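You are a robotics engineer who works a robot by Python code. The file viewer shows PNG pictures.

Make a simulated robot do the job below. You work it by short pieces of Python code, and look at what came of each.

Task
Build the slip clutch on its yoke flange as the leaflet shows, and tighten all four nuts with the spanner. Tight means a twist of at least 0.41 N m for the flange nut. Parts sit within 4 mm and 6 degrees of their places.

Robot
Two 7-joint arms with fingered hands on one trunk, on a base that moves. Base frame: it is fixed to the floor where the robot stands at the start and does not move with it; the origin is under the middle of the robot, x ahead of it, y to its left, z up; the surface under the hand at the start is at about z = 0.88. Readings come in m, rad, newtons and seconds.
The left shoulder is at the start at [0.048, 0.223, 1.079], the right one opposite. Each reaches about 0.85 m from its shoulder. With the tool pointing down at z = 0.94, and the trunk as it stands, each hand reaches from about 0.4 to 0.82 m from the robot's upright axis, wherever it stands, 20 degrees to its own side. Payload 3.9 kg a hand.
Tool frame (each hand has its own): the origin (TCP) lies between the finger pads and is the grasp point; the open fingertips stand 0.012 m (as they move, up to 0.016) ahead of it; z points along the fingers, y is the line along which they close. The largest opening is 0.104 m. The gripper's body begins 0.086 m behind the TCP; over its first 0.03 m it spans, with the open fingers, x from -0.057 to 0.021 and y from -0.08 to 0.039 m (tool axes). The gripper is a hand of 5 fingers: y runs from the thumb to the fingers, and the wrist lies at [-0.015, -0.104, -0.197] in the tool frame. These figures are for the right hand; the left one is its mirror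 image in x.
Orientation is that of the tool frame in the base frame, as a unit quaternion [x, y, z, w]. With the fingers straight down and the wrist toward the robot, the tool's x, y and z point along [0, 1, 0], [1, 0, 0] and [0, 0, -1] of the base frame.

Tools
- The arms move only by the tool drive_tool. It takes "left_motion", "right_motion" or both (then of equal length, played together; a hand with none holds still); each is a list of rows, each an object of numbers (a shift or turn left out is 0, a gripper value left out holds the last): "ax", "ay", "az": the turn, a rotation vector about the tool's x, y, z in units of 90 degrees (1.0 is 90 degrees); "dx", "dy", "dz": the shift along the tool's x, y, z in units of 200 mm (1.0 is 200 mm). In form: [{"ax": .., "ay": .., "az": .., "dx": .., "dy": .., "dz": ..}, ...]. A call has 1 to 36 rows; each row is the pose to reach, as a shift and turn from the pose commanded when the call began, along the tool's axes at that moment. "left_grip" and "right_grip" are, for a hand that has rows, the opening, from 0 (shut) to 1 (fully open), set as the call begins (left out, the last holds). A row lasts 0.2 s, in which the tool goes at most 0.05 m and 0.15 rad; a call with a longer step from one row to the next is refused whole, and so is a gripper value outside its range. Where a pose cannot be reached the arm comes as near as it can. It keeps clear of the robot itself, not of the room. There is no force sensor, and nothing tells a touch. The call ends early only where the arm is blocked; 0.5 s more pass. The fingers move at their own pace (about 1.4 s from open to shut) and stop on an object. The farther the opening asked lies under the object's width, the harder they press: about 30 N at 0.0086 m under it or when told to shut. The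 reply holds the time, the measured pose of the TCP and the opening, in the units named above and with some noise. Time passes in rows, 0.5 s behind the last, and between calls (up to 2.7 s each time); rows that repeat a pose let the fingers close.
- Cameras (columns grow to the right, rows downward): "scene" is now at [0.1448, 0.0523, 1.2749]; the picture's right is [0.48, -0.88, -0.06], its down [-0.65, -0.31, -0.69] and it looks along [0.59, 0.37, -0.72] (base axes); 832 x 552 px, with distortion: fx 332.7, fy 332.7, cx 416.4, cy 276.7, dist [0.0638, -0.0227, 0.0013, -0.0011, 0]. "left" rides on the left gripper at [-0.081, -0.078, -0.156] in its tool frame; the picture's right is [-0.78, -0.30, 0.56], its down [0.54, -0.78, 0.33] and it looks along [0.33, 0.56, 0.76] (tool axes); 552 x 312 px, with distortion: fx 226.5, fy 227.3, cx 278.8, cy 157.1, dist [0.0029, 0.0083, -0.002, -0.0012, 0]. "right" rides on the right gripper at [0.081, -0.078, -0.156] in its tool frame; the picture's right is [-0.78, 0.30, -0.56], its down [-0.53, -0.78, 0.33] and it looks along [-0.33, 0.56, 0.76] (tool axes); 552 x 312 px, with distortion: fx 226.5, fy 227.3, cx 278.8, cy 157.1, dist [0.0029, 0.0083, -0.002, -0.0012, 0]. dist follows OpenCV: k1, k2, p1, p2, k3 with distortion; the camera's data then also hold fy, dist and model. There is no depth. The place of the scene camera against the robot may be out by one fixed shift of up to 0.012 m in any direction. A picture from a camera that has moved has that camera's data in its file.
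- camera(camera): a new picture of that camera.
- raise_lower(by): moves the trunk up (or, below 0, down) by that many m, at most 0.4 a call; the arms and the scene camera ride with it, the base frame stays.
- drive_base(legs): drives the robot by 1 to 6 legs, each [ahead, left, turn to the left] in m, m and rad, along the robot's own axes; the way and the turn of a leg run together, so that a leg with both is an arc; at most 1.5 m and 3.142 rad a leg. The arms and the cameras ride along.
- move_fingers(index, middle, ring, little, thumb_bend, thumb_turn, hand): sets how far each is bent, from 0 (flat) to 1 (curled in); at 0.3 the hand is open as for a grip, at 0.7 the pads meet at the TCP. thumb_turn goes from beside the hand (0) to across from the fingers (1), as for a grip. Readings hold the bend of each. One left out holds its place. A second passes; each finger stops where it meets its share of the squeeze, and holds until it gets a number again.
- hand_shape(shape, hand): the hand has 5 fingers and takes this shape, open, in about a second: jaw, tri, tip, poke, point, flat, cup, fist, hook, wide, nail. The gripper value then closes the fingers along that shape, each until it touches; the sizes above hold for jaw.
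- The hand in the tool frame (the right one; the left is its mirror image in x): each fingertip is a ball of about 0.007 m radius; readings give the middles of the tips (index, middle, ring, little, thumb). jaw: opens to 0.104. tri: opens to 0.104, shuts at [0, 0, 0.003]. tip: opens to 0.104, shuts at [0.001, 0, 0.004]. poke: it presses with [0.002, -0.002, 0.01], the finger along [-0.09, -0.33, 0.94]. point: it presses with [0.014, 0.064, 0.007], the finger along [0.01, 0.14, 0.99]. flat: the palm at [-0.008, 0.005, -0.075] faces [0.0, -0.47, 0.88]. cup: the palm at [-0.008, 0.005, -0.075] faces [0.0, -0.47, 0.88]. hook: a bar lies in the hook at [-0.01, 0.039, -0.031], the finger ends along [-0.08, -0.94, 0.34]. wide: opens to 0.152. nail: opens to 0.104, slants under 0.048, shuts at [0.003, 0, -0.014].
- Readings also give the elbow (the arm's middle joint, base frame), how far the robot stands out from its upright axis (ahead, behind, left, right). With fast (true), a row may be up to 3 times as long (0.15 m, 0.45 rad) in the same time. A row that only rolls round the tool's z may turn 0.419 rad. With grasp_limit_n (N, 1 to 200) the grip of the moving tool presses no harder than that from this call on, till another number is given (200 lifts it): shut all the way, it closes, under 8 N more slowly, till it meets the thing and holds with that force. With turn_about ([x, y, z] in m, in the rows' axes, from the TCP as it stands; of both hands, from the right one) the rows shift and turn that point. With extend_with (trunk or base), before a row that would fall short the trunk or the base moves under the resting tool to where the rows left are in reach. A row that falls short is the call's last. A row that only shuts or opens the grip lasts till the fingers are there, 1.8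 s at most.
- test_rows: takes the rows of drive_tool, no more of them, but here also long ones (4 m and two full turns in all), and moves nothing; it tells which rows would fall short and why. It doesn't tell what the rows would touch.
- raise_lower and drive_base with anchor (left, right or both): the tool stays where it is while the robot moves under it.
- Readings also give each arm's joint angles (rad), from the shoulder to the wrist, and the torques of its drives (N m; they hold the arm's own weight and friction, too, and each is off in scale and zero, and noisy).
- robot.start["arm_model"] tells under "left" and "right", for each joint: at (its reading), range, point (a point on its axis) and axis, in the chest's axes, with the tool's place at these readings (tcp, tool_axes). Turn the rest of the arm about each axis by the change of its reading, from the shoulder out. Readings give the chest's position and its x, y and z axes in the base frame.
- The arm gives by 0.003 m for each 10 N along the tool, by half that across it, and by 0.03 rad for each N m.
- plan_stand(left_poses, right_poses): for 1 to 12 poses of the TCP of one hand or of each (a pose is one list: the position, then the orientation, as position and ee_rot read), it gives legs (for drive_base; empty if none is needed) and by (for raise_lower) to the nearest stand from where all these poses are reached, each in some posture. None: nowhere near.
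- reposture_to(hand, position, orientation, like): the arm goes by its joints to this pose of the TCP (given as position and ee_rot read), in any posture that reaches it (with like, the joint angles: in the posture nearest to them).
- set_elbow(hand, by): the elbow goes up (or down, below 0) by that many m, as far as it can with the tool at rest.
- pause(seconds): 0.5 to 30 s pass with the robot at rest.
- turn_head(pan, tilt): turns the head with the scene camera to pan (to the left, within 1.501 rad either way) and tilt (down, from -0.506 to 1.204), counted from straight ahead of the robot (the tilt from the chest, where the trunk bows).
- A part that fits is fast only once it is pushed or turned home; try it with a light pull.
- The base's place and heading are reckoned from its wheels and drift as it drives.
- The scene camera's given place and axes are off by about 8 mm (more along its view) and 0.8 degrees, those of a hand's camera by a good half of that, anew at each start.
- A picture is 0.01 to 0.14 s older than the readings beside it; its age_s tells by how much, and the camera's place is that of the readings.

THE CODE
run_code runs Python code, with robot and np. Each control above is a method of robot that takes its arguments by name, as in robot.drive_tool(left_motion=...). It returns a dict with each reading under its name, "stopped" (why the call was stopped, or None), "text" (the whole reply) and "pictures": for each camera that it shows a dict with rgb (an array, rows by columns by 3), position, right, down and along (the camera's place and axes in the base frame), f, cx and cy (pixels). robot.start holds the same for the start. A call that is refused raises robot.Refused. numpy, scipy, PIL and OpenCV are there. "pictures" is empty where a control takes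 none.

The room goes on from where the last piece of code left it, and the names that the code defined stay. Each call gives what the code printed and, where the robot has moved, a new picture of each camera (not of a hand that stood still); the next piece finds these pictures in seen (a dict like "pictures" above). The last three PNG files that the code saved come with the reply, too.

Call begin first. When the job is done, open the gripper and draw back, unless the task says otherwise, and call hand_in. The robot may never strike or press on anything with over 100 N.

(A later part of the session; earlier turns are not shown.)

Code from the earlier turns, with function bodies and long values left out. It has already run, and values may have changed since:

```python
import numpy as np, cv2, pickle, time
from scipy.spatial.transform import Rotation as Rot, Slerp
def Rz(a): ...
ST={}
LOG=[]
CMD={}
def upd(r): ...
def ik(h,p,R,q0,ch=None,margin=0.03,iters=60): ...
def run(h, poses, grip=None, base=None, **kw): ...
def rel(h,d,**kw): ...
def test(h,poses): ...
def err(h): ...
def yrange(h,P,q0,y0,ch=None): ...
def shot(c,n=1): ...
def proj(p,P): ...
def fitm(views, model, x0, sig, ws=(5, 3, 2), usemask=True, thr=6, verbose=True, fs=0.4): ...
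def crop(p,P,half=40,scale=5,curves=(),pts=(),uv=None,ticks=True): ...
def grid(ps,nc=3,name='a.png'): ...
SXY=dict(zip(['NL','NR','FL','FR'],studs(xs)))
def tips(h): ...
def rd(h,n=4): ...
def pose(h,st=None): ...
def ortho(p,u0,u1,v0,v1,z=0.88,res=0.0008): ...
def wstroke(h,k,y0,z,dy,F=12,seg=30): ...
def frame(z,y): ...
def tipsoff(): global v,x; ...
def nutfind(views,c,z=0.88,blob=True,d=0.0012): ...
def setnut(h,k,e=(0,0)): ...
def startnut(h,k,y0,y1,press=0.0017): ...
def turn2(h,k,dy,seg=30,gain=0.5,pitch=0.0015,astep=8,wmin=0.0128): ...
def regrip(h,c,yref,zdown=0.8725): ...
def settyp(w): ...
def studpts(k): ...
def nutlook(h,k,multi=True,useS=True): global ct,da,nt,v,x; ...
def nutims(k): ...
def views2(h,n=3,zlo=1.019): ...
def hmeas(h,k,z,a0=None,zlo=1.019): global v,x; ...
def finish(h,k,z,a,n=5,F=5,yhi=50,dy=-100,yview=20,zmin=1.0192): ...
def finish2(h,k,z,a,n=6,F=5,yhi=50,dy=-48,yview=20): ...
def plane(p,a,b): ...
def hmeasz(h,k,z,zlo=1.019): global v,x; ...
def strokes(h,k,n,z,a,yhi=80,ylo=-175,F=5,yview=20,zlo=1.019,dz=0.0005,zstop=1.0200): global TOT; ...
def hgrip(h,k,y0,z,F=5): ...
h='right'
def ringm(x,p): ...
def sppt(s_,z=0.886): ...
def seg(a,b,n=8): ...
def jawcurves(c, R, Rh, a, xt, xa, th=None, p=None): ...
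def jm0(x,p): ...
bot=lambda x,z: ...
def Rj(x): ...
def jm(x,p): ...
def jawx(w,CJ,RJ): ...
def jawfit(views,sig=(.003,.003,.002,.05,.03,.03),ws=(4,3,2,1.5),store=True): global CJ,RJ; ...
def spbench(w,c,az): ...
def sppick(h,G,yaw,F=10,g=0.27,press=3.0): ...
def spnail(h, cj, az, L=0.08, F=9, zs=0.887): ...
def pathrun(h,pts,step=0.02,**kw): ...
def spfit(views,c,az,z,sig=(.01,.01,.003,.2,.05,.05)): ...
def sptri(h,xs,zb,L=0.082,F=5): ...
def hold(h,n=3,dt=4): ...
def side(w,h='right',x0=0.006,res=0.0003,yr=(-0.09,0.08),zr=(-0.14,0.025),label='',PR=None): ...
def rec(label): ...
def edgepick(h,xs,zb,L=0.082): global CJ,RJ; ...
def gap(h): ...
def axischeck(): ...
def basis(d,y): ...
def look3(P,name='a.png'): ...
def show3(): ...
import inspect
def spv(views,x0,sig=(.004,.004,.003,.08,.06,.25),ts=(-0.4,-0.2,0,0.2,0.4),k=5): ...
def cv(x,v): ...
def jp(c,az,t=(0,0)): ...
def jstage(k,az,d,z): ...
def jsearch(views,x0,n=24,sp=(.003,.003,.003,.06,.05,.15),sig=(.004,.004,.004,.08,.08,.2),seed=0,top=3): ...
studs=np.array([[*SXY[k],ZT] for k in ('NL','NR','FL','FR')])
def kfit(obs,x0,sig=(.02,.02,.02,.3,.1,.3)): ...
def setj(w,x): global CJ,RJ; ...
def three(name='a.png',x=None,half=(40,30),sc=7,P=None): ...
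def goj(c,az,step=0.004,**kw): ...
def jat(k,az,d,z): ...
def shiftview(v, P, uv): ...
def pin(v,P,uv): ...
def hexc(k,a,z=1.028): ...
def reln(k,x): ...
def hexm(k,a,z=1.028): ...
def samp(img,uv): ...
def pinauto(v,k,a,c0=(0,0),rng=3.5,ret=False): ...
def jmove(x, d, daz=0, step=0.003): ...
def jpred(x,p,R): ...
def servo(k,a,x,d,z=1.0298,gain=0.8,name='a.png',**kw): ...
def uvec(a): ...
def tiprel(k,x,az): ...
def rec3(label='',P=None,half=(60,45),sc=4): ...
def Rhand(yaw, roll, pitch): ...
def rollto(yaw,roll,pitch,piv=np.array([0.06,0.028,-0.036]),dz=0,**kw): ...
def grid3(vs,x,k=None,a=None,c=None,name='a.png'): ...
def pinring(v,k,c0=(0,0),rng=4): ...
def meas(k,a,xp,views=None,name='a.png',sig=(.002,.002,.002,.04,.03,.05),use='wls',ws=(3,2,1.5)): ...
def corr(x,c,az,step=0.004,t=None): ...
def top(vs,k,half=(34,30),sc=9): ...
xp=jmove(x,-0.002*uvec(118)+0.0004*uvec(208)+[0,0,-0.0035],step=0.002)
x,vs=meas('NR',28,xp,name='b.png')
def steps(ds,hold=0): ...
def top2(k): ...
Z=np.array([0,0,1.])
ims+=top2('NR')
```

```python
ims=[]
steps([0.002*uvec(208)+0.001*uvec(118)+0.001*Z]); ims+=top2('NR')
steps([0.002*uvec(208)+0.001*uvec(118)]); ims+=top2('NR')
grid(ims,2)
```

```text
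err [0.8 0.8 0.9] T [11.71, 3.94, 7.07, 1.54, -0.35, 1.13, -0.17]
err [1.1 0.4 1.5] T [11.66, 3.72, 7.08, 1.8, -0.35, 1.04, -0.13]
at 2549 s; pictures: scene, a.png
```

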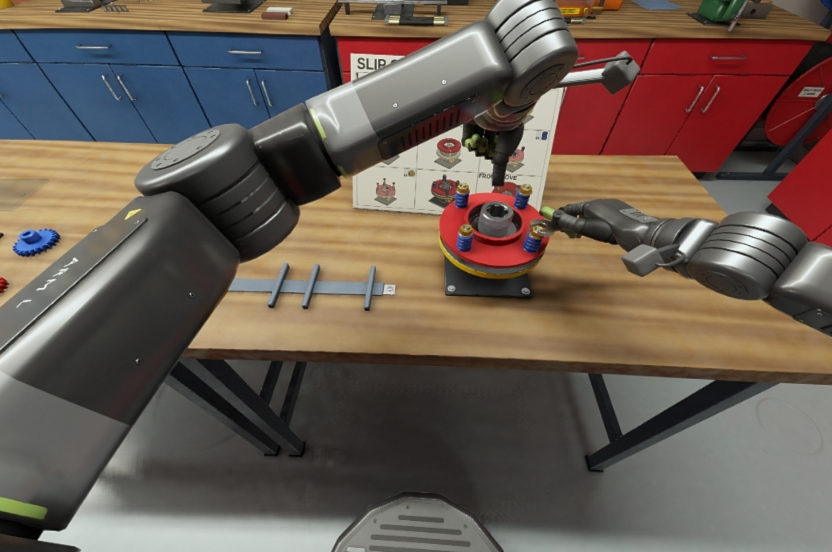

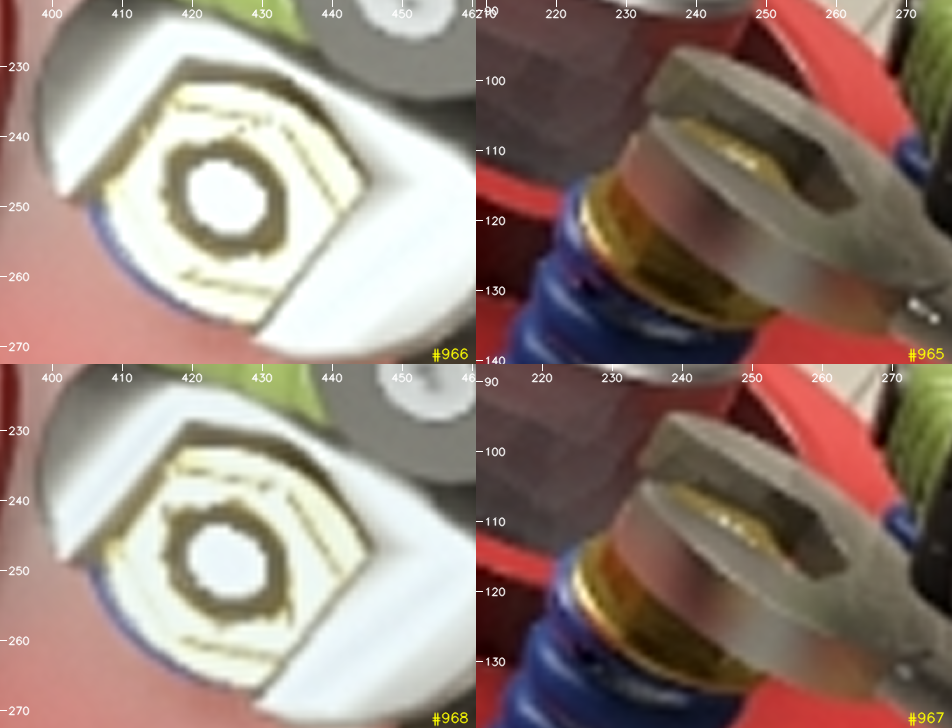

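```python
w=shot(h,3); l1=shot('left',4); s=shot('scene',2)
lp=pinring(l1,'NR'); wp=pin(w,studs[1],proj(w,studs[1:2])[0]); 
x1=np.array([0.5395,0.0170,1.0335,1.15,0.04,0.17])
x=fitm([wp,lp,s],jm,x1,(.002,.002,.002,.04,.04,.08),ws=(2.5,1.5),usemask=False,verbose=False); print(x.round(4)); reln('NR',x); setj(w,x)
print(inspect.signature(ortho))
grid3((wp,lp,s),x,'NR',28)
def orth(v,k,z,half=0.024,n=720,az=0):
    g=(np.arange(n)-(n-1)/2)/n*2*half; X,Y=np.meshgrid(g,-g)
    a=uvec(az); b=uvec(az+90); Pw=np.r_[SXY[k],z]+X[...,None]*a+Y[...,None]*b
    uv=proj(v,Pw.reshape(-1,3)).reshape(n,n,2).astype(np.float32)
    im=cv2.remap(v['rgb'],uv[...,0],uv[...,1],cv2.INTER_CUBIC); im=np.ascontiguousarray(im)
    sc=n/(2*half)
    for t in range(-int(half*1e3),int(half*1e3)+1):
        q=int(round((n-1)/2+t*1e-3*sc)); L=14 if t%5==0 else 6
        cv2.line(im,(q,0),(q,L),(0,0,255),1); cv2.line(im,(0,q),(L,q),(0,0,255),1)
    for y in (-0.0085,0.0085):
        q=int(round((n-1)/2-y*sc)); 
        for xx in range(0,n,16): cv2.line(im,(xx,q),(xx+4,q),(255,0,255),1)
    return im
import cv2
l953=pinring([v for v in LOG if v['id']==953][0],'NR') if isinstance(LOG,list) else pinring(LOG[953],'NR')
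grid([orth(lp,'NR',1.028,az=118),orth(l953,'NR',1.028,az=118)],2,'b.png')
```

```text
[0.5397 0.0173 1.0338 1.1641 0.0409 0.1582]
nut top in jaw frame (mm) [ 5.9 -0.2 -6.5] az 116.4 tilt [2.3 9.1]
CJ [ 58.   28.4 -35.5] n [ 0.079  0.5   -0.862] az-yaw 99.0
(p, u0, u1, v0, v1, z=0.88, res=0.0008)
at 2549 s; pictures: a.png, b.png
```

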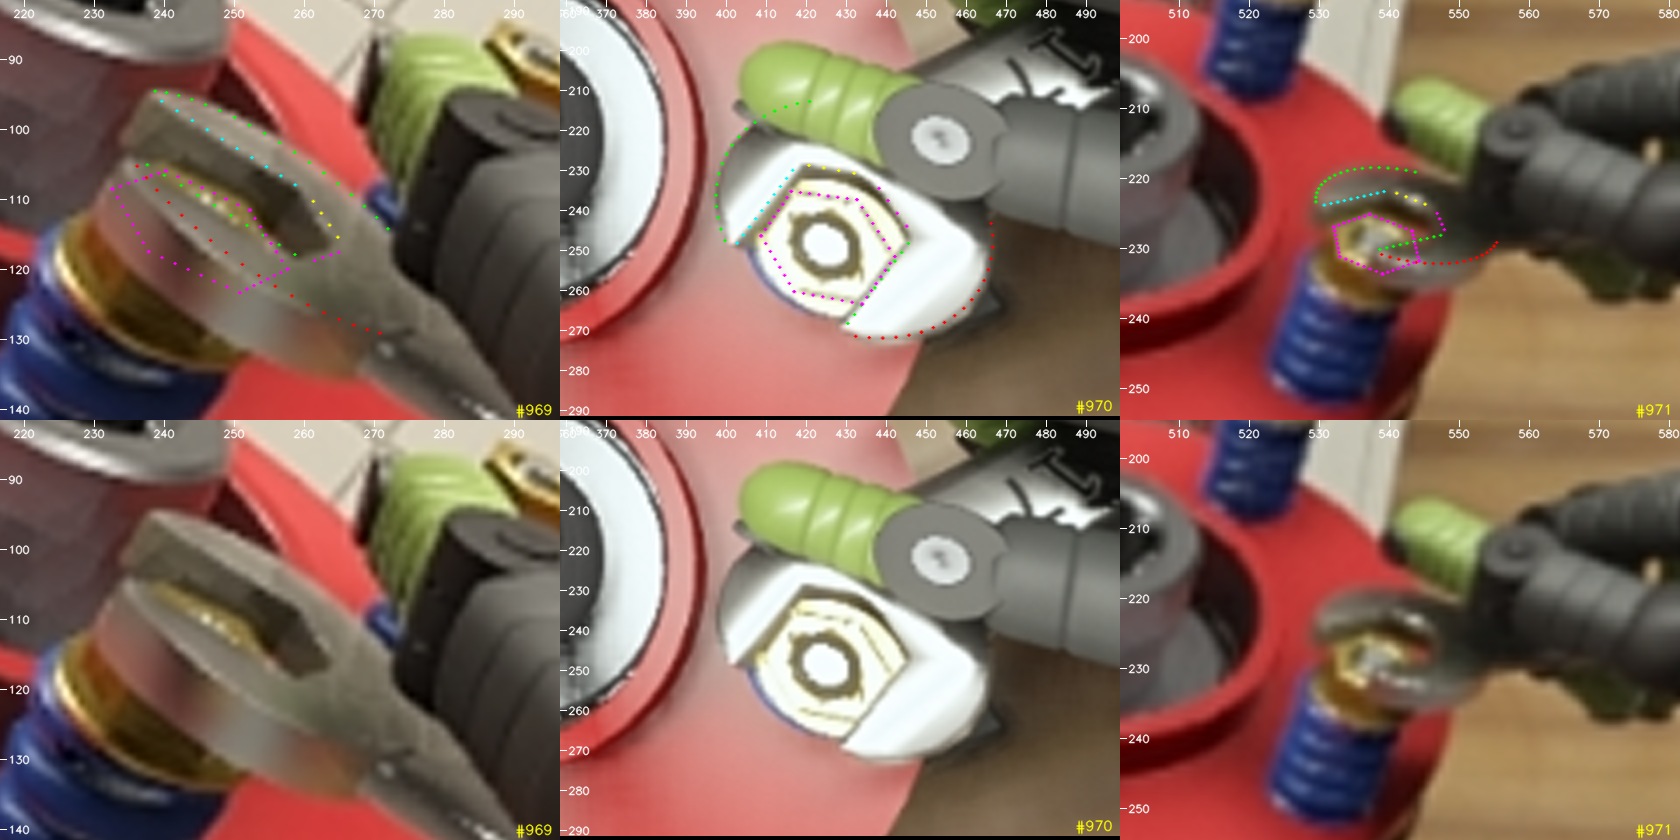

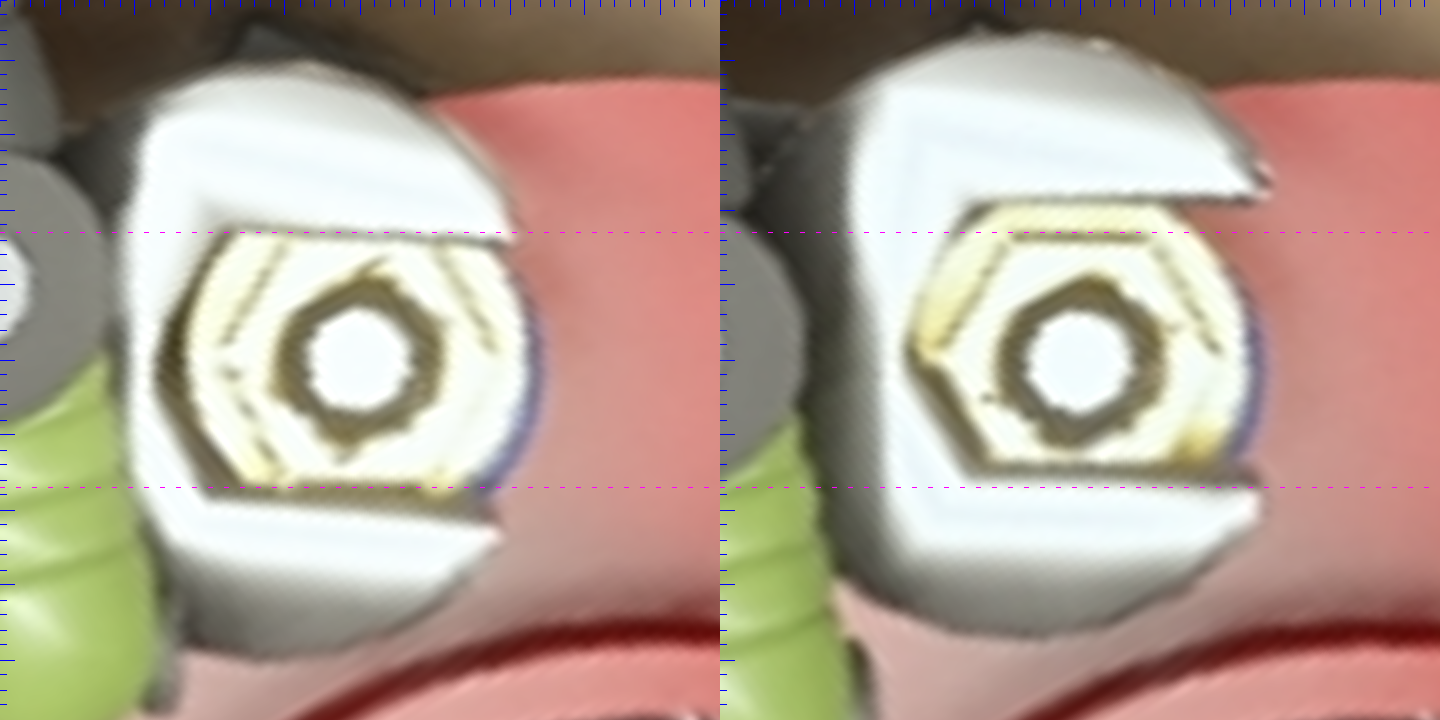

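```python
def about(k,rv,d=(0,0,0),z=1.026,n=None):
    pc,Rc=CMD[h]; c=np.r_[SXY[k],z]; rv=np.radians(np.array(rv,float)); n=n or max(2,int(np.ceil(np.linalg.norm(rv)/0.025)))
    out=[]
    for t in np.arange(1,n+1)/n:
        dR=Rot.from_rotvec(rv*t).as_matrix(); out.append((c+dR@(pc-c)+np.array(d)*t,dR@Rc))
    return run(h,out)
def view(k,az,lab=''):
    w=shot(h,1); l1=pinring(shot('left',2),k); print(lab,'err',err(h)[0].round(1),'T',ST['right_joint torques'])
    ims.append([orth(l1,k,1.028,n=480,az=az),crop(w,np.r_[SXY[k],1.028],(30,24),8)]); return w,l1
def showv(name='a.png'): grid([im[j] for j in range(2) for im in ims],len(ims),name)
ims=[]
about('NR',-4*uvec(97)+[0,0,3]); view('NR',118)
about('NR',-4*uvec(97)+[0,0,1]); view('NR',118)
showv()
```

```text
err [ 1.6  0.1 -0. ] T [11.65, 4.71, 7.32, 1.22, -0.46, 1.13, -0.08]
 err [-0.5 -0.4 -0.8] T [12.01, 4.7, 7.53, 1.37, -0.44, 1.36, -0.07]
at 2551 s; pictures: scene, right, a.png
```

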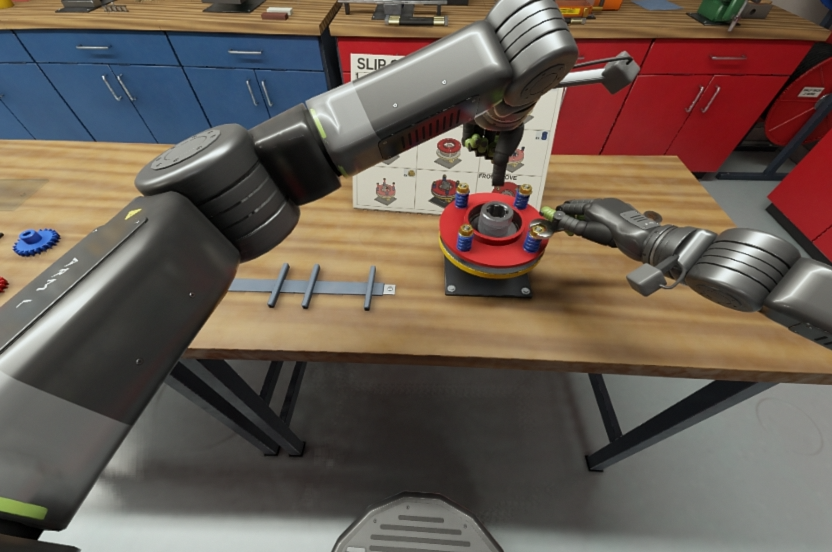

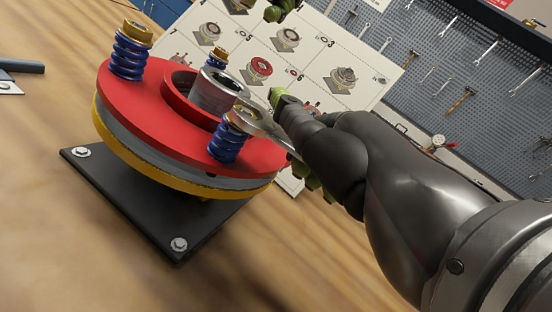

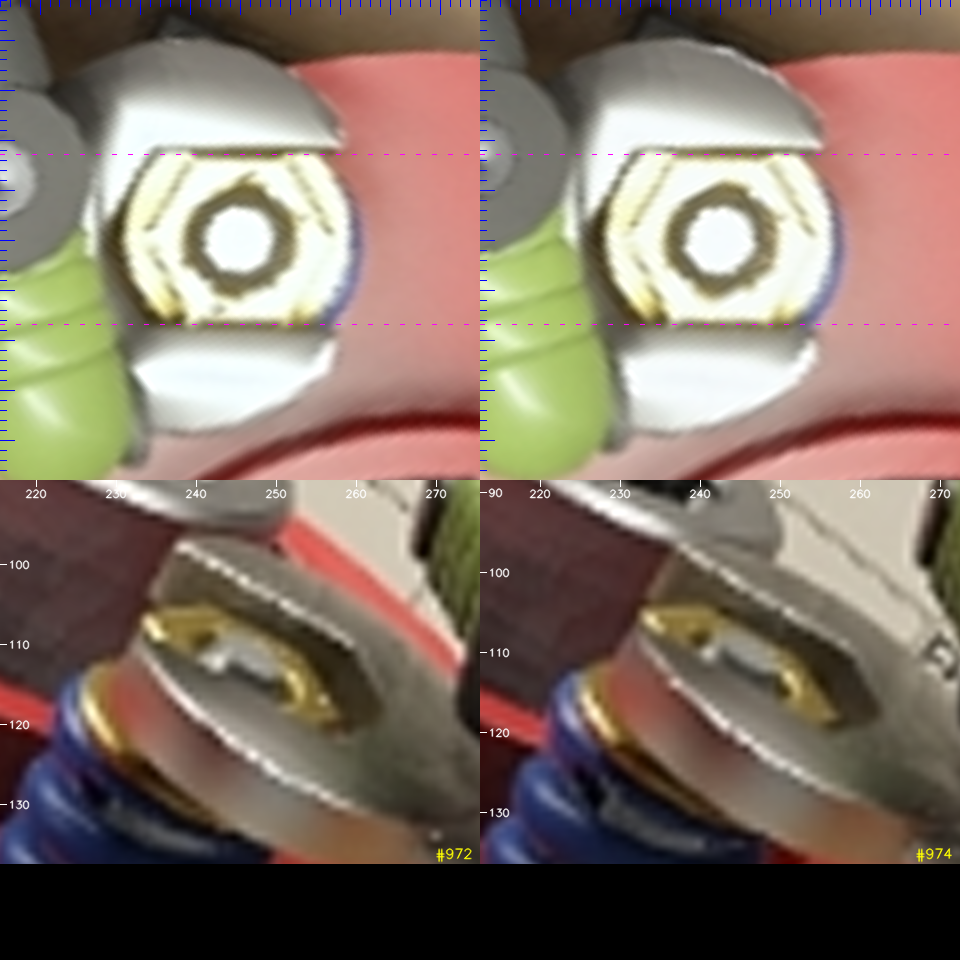

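```python
ims=[]
about('NR',2*uvec(97),d=-0.0015*Z+0.002*uvec(112)); view('NR',118,'seat')
TL=[]
def Tavg(n=3): 
    return np.mean([np.array(robot.camera(camera='scene')['right_joint torques']) for i in range(n)],0)
def logT(lab):
    T=Tavg(); TL.append((lab,T,np.array(ST['right_joint angles']),pose(h))); return T
logT(0)
for i in range(3):
    about('NR',[0,0,-4]); view('NR',118,-4*(i+1)); print(logT(-4*(i+1)).round(2),(tips(h)[:4]*1e3).round(0).tolist())
showv()
```

```text
seat err [-0.1  1.4  2. ] T [12.3, 3.78, 6.75, 1.25, -0.33, 1.2, -0.16]
Traceback (most recent call last):
  File "code231", line 8, in <module>
    logT(0)
    ~~~~^^^
  File "code231", line 7, in logT
    T=Tavg(); TL.append((lab,T,np.array(ST['right_joint angles']),pose(h))); return T
  File "code231", line 5, in Tavg
    return np.mean([np.array(robot.camera(camera='scene')['right_joint torques']) for i in range(n)],0)
                             ~~~~~~~~~~~~~~~~~~~~~~~~~~~~^^^^^^^^^^^^^^^^^^^^^^^
KeyError: 'right_joint torques'
at 2552 s; pictures: scene, right
```

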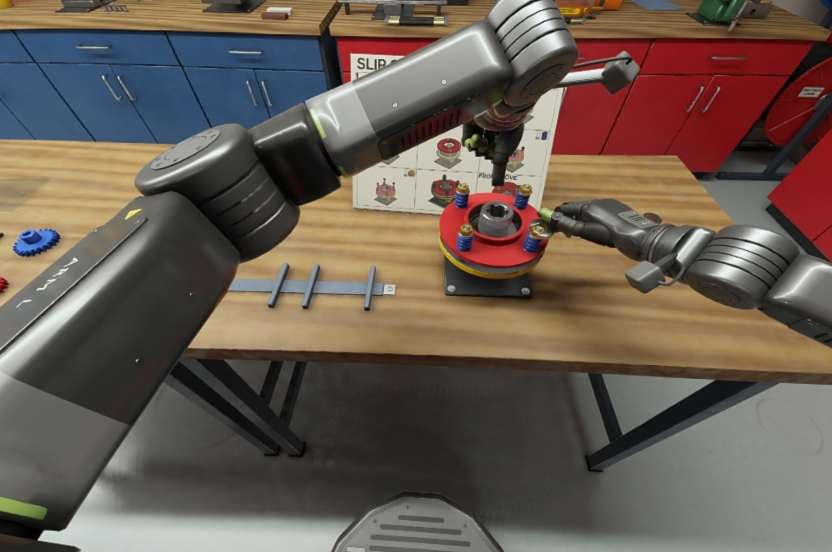

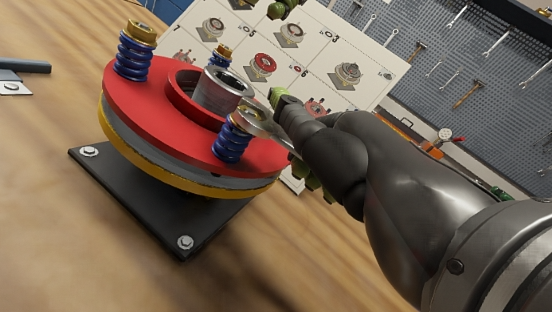

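```python
r=rd(h,2); print(len(r),[np.shape(a) for a in r])
def Tavg(n=2):
    out=[]
    for i in range(n): upd(robot.pause(seconds=0.5)); out.append(ST['right_joint torques'])
    return np.mean(out,0)
print(logT(0).round(2))
for i in range(3):
    about('NR',[0,0,-4]); view('NR',118,-4*(i+1)); print(logT(-4*(i+1)).round(2),(tips(h)[:4]*1e3).round(0).tolist())
showv()
```

```text
4 [(5, 3), (), (3,), (3, 3)]
[11.85  4.36  7.12  1.48 -0.44  1.08 -0.12]
-4 err [1.9 1.1 1.2] T [11.75, 5.14, 6.36, 2.16, -0.29, 0.93, -0.18]
[11.44  4.92  6.44  2.28 -0.32  1.02 -0.16] [[7.0, 11.0, -33.0], [-10.0, 12.0, -28.0], [-27.0, 8.0, -35.0], [-44.0, 4.0, -46.0]]
-8 err [1.2 0.4 0.9] T [11.5, 4.9, 6.21, 2.56, -0.46, 0.83, -0.13]
[11.08  4.85  6.72  2.34 -0.62  0.79 -0.08] [[6.0, 11.0, -33.0], [-10.0, 12.0, -28.0], [-27.0, 8.0, -35.0], [-45.0, 3.0, -46.0]]
-12 err [ 1.9 -0.   0.5] T [10.81, 5.61, 6.21, 2.74, -0.62, 0.77, -0.11]
[10.62  5.54  6.41  2.46 -0.62  0.8  -0.14] [[7.0, 12.0, -33.0], [-10.0, 12.0, -28.0], [-27.0, 8.0, -35.0], [-44.0, 4.0, -46.0]]
at 2560 s; pictures: scene, right, a.png
```

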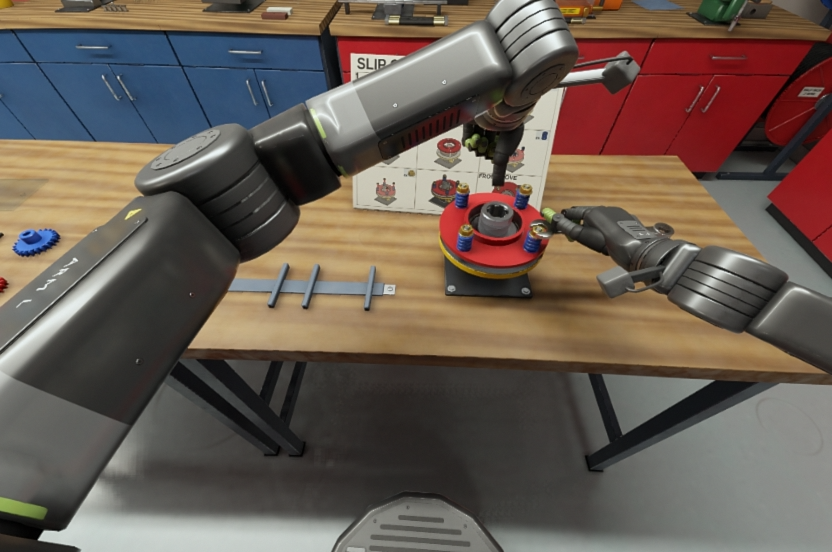

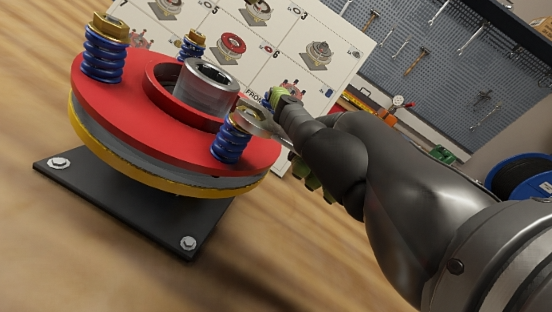

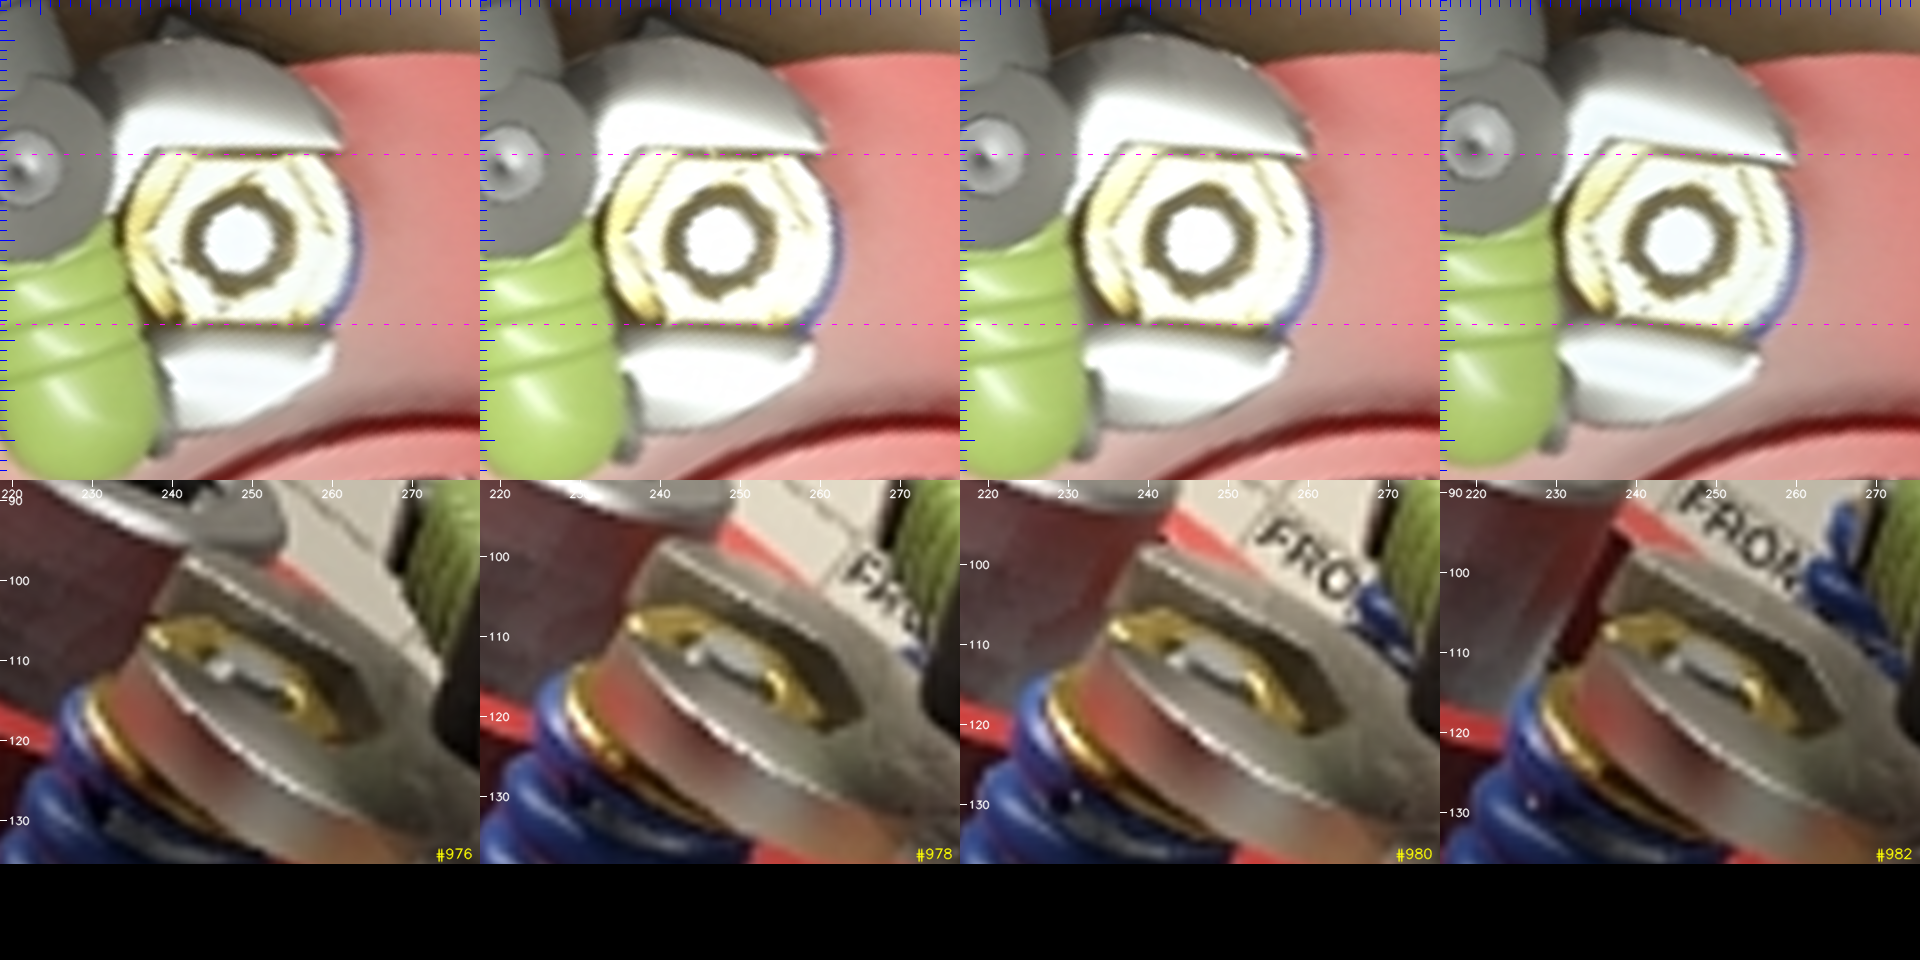

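```python
ims=[]; A=-12
for i in range(4):
    about('NR',[0,0,-5]); A-=5; view('NR',118+A+5,A); print(logT(A).round(2),(tips(h)[:4]*1e3).round(0).tolist())
showv()
```

```text
-17 err [2.2 0.3 0.7] T [10.27, 4.85, 6.26, 3.06, -0.76, 0.61, -0.08]
[10.96  5.46  6.09  2.88 -0.75  0.67 -0.14] [[7.0, 12.0, -32.0], [-10.0, 12.0, -28.0], [-27.0, 8.0, -35.0], [-44.0, 4.0, -46.0]]
-22 err [1.4 0.7 1.5] T [10.12, 4.29, 6.01, 3.45, -0.88, 0.62, -0.07]
[10.61  4.51  5.8   3.28 -0.81  0.73 -0.12] [[7.0, 11.0, -33.0], [-10.0, 12.0, -28.0], [-27.0, 8.0, -35.0], [-44.0, 4.0, -46.0]]
-27 err [ 2.4 -0.2  0.7] T [10.46, 3.95, 5.47, 3.5, -0.91, 0.54, -0.17]
[10.57  4.3   5.48  3.42 -0.88  0.56 -0.14] [[7.0, 11.0, -33.0], [-10.0, 12.0, -28.0], [-27.0, 8.0, -35.0], [-46.0, 4.0, -46.0]]
-32 err [ 2.  -0.3 -0.2] T [10.82, 3.61, 5.06, 3.62, -0.96, 0.48, -0.16]
[11.14  3.53  5.61  3.78 -1.08  0.59 -0.08] [[7.0, 11.0, -33.0], [-10.0, 12.0, -28.0], [-27.0, 8.0, -35.0], [-45.0, 4.0, -46.0]]
at 2569 s; pictures: scene, right, a.png
```

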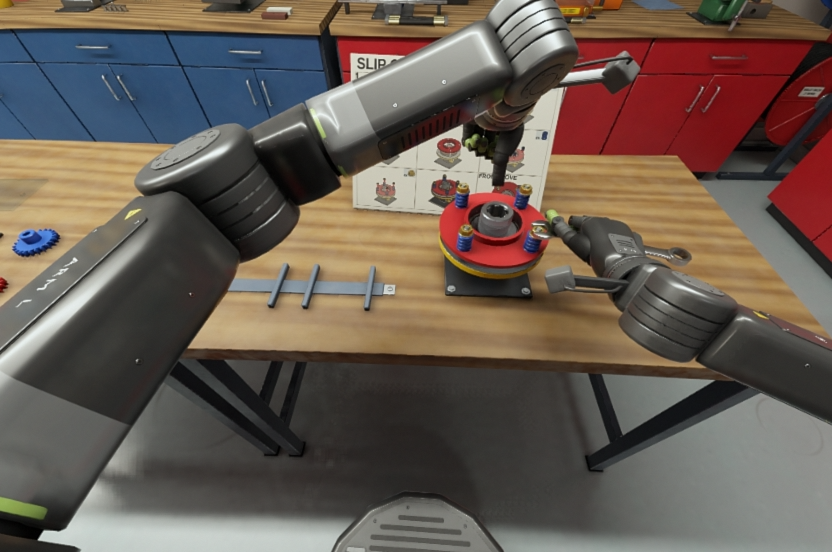

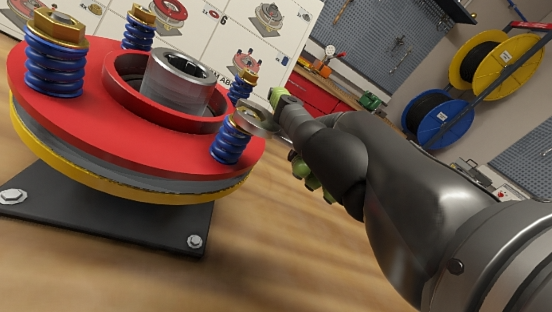

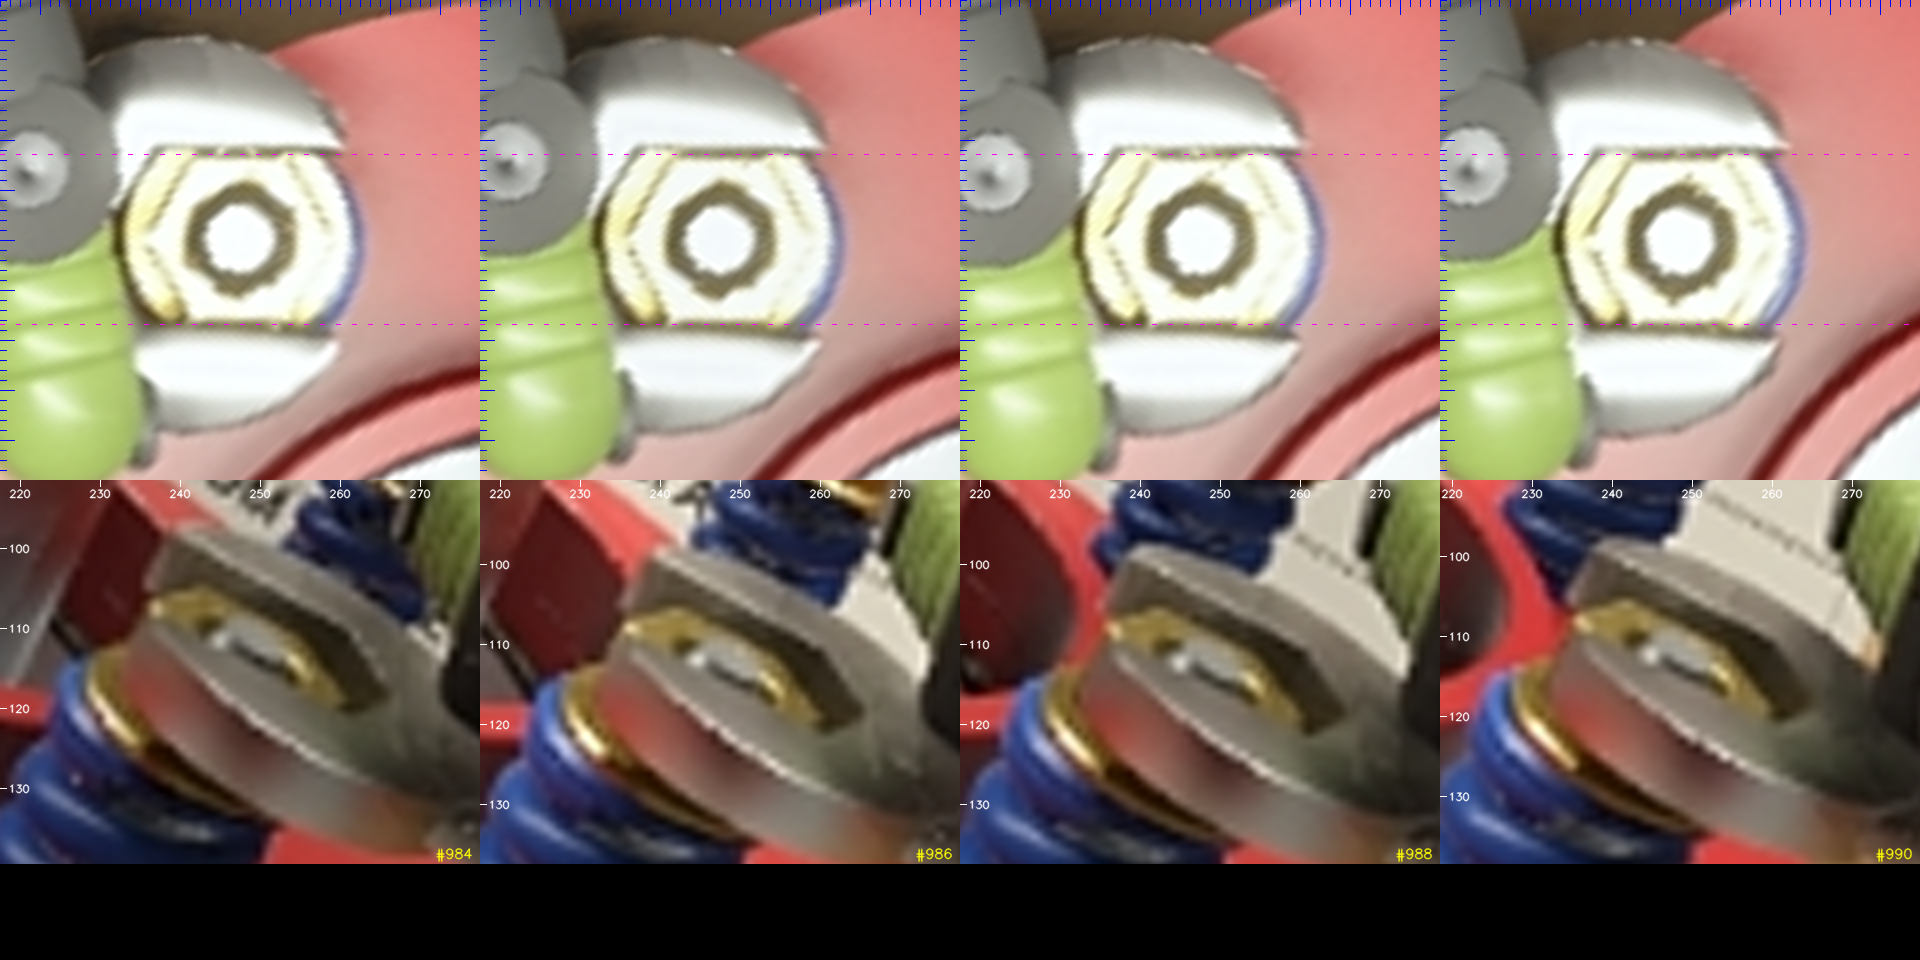

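```python
ims=[]
for i in range(4):
    r=about('NR',[0,0,-7]); A-=7; view('NR',118+A+5,A); print(logT(A).round(2),(tips(h)[:4]*1e3).round(0).tolist(),np.round(ST['right_joint angles'],2))
    if np.abs(err(h)[0]).max()>6: break
showv()
```

```text
-39 err [ 2.3 -0.3 -0.1] T [10.48, 2.66, 5.08, 4.02, -1.07, 0.62, -0.05]
[10.71  2.99  4.82  3.94 -1.02  0.68 -0.12] [[7.0, 11.0, -33.0], [-10.0, 12.0, -28.0], [-27.0, 8.0, -35.0], [-45.0, 4.0, -45.0]] [ 0.83  0.95 -1.08  2.3   0.04 -1.43  1.49]
-46 err [ 2.3 -0.6  2.4] T [10.93, 2.71, 4.7, 3.5, -1.32, 0.57, -0.04]
[11.4   2.22  4.8   3.95 -1.23  0.49 -0.08] [[7.0, 12.0, -34.0], [-10.0, 12.0, -28.0], [-27.0, 8.0, -35.0], [-44.0, 4.0, -45.0]] [ 0.85  0.86 -1.11  2.3  -0.01 -1.63  1.54]
-53 err [ 1.2 -1.5  0.8] T [11.41, 0.96, 4.07, 4.23, -1.14, 0.36, -0.09]
[11.84  1.14  4.32  4.27 -1.05  0.43 -0.11] [[7.0, 12.0, -32.0], [-10.0, 12.0, -28.0], [-27.0, 8.0, -35.0], [-45.0, 3.0, -44.0]] [ 0.85  0.76 -1.12  2.29 -0.08 -1.82  1.56]
-60 err [ 1.8 -0.9 -0.1] T [12.54, 0.23, 4.05, 4.01, -1.06, 0.26, -0.12]
[12.24  0.28  4.06  4.26 -1.08  0.35 -0.08] [[7.0, 12.0, -32.0], [-10.0, 12.0, -28.0], [-27.0, 8.0, -35.0], [-44.0, 3.0, -45.0]] [ 0.86  0.67 -1.13  2.26 -0.13 -1.97  1.58]
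at 2579 s; pictures: scene, right, a.png
```

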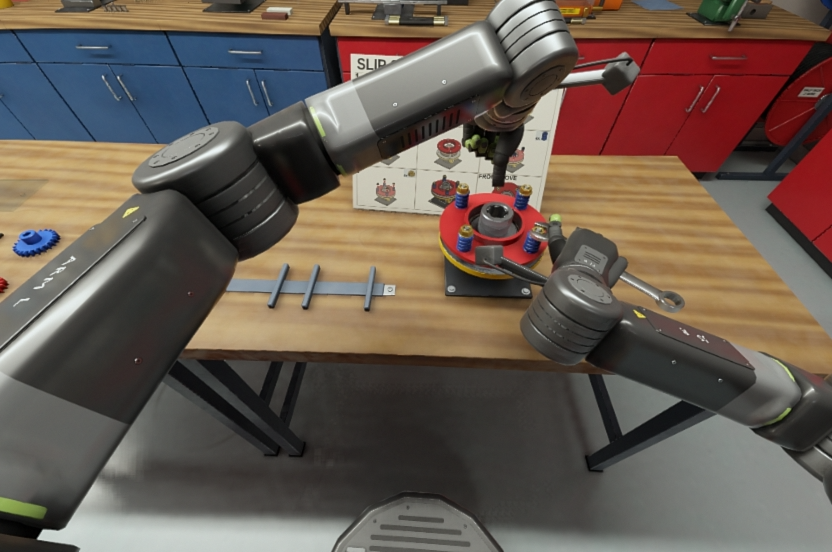

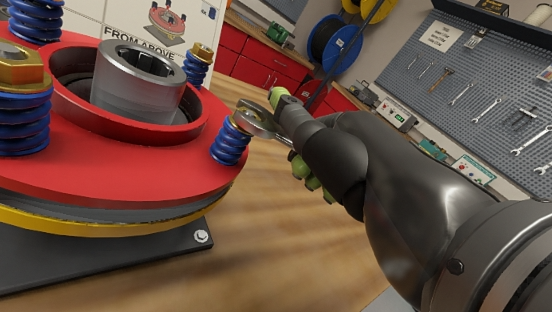

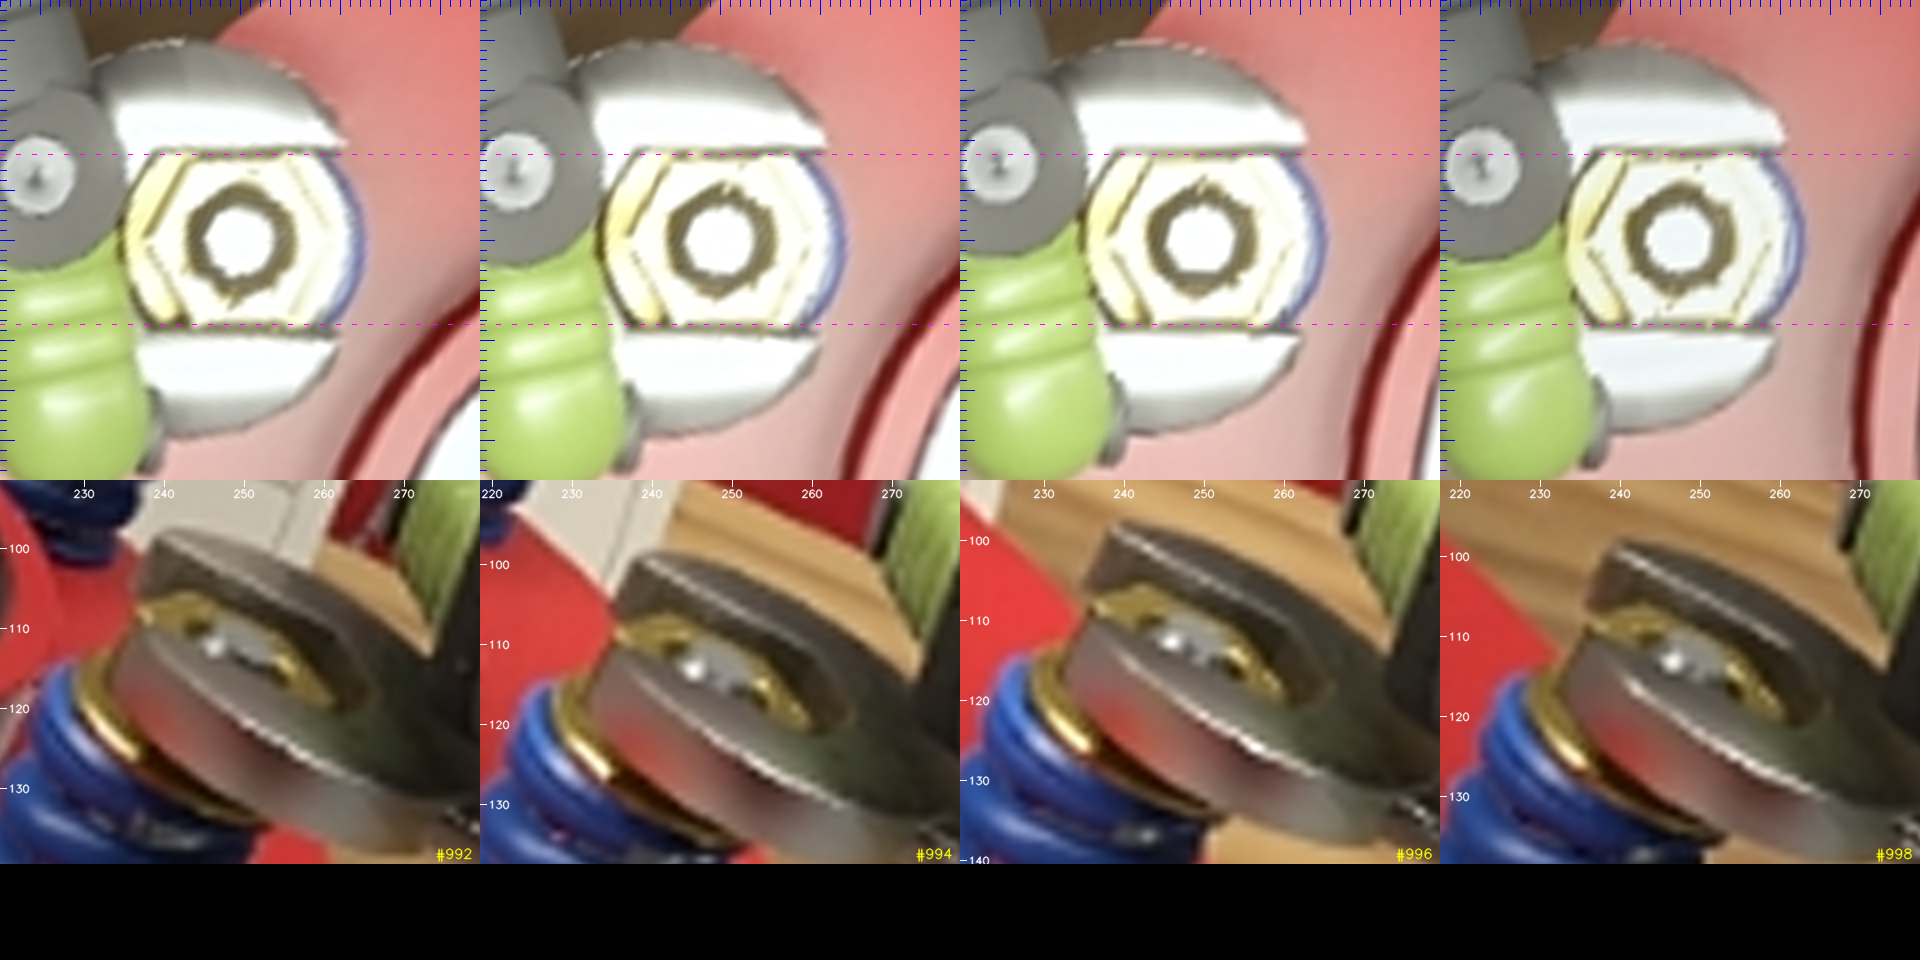

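```python
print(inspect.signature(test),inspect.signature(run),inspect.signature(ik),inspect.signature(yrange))
am=robot.start['arm_model']['right']; print([j['range'] for j in am['joints']] if 'joints' in am else am.keys())
def rowsfor(h,poses):
    p0,R0=CMD[h]; out=[]
    for p,R in poses:
        d=R0.T@(p-p0)/0.2; a=Rot.from_matrix(R0.T@R).as_rotvec()/(np.pi/2)
        out.append(dict(dx=d[0],dy=d[1],dz=d[2],ax=a[0],ay=a[1],az=a[2]))
    return out
def orbposes(k,angs):
    pc,Rc=CMD[h]; c=np.r_[SXY[k],0]; return [(c+Rz(a)@(pc-c),Rz(a)@Rc) for a in angs]
r=robot.test_rows(right_motion=rowsfor(h,orbposes('NR',np.arange(-5,-75,-5)))); print(r['text'])
```

```text
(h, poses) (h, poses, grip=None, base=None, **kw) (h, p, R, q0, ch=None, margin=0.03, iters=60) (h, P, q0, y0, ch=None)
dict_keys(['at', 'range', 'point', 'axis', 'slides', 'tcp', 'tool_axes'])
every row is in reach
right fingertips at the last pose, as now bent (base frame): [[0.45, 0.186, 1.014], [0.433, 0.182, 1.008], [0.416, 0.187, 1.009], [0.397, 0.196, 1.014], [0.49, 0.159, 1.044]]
at 2579 s; pictures: scene
```

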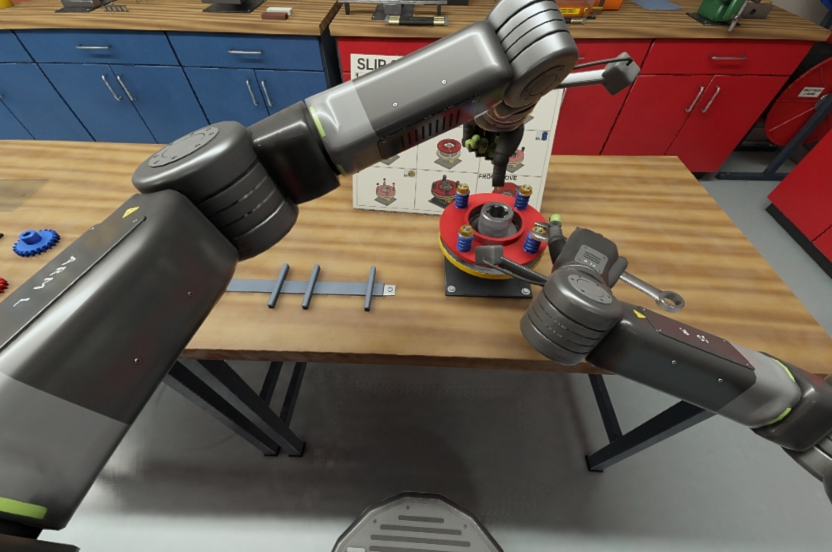

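```python
rel('left',[0,0,0.03]); ims=[]
for i in range(4):
    r=about('NR',[0,0,-9]); A-=9; view('NR',118+A+5,A); print(logT(A).round(2),(tips(h)[:4]*1e3).round(0).tolist(),np.round(ST['right_joint angles'],2))
    if np.abs(err(h)[0]).max()>6: break
showv()
```

```text
-69 err [ 0.7 -0.7  3.1] T [11.84, -1.55, 1.63, 4.4, -0.99, 0.65, -0.09]
[11.68 -1.6   1.52  4.58 -0.88  0.87 -0.08] [[8.0, 12.0, -33.0], [-10.0, 12.0, -28.0], [-27.0, 8.0, -35.0], [-45.0, 3.0, -46.0]] [ 0.54  0.33 -0.77  2.19 -0.58 -2.01  1.18]
-78 err [ 0.2 -0.4  0.7] T [10.67, -3.15, 0.1, 4.72, -0.92, 0.55, -0.06]
[10.8  -3.43 -0.03  4.62 -0.89  0.53 -0.05] [[7.0, 11.0, -33.0], [-10.0, 12.0, -28.0], [-27.0, 8.0, -35.0], [-46.0, 4.0, -46.0]] [ 0.47  0.12 -0.68  2.11 -0.87 -2.01  1.06]
-87 err [ 0.5 -1.   0.9] T [10.92, -4.61, -1.09, 4.59, -0.95, 0.57, -0.08]
[11.54 -5.81 -1.42  4.34 -0.77  0.76 -0.06] [[8.0, 11.0, -31.0], [-10.0, 12.0, -28.0], [-27.0, 8.0, -35.0], [-46.0, 6.0, -44.0]] [ 0.45 -0.04 -0.63  2.   -1.08 -2.02  1.05]
-96 err [ 0.5 -2.8  0.5] T [12.06, -6.82, -2.15, 4.35, -0.98, 0.7, -0.11]
[11.65 -6.24 -1.98  4.36 -0.86  0.99 -0.08] [[7.0, 11.0, -33.0], [-10.0, 12.0, -28.0], [-27.0, 8.0, -35.0], [-44.0, -1.0, -49.0]] [ 0.44 -0.17 -0.57  1.88 -1.26 -2.02  1.07]
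at 2591 s; pictures: scene, right, left, a.png
```

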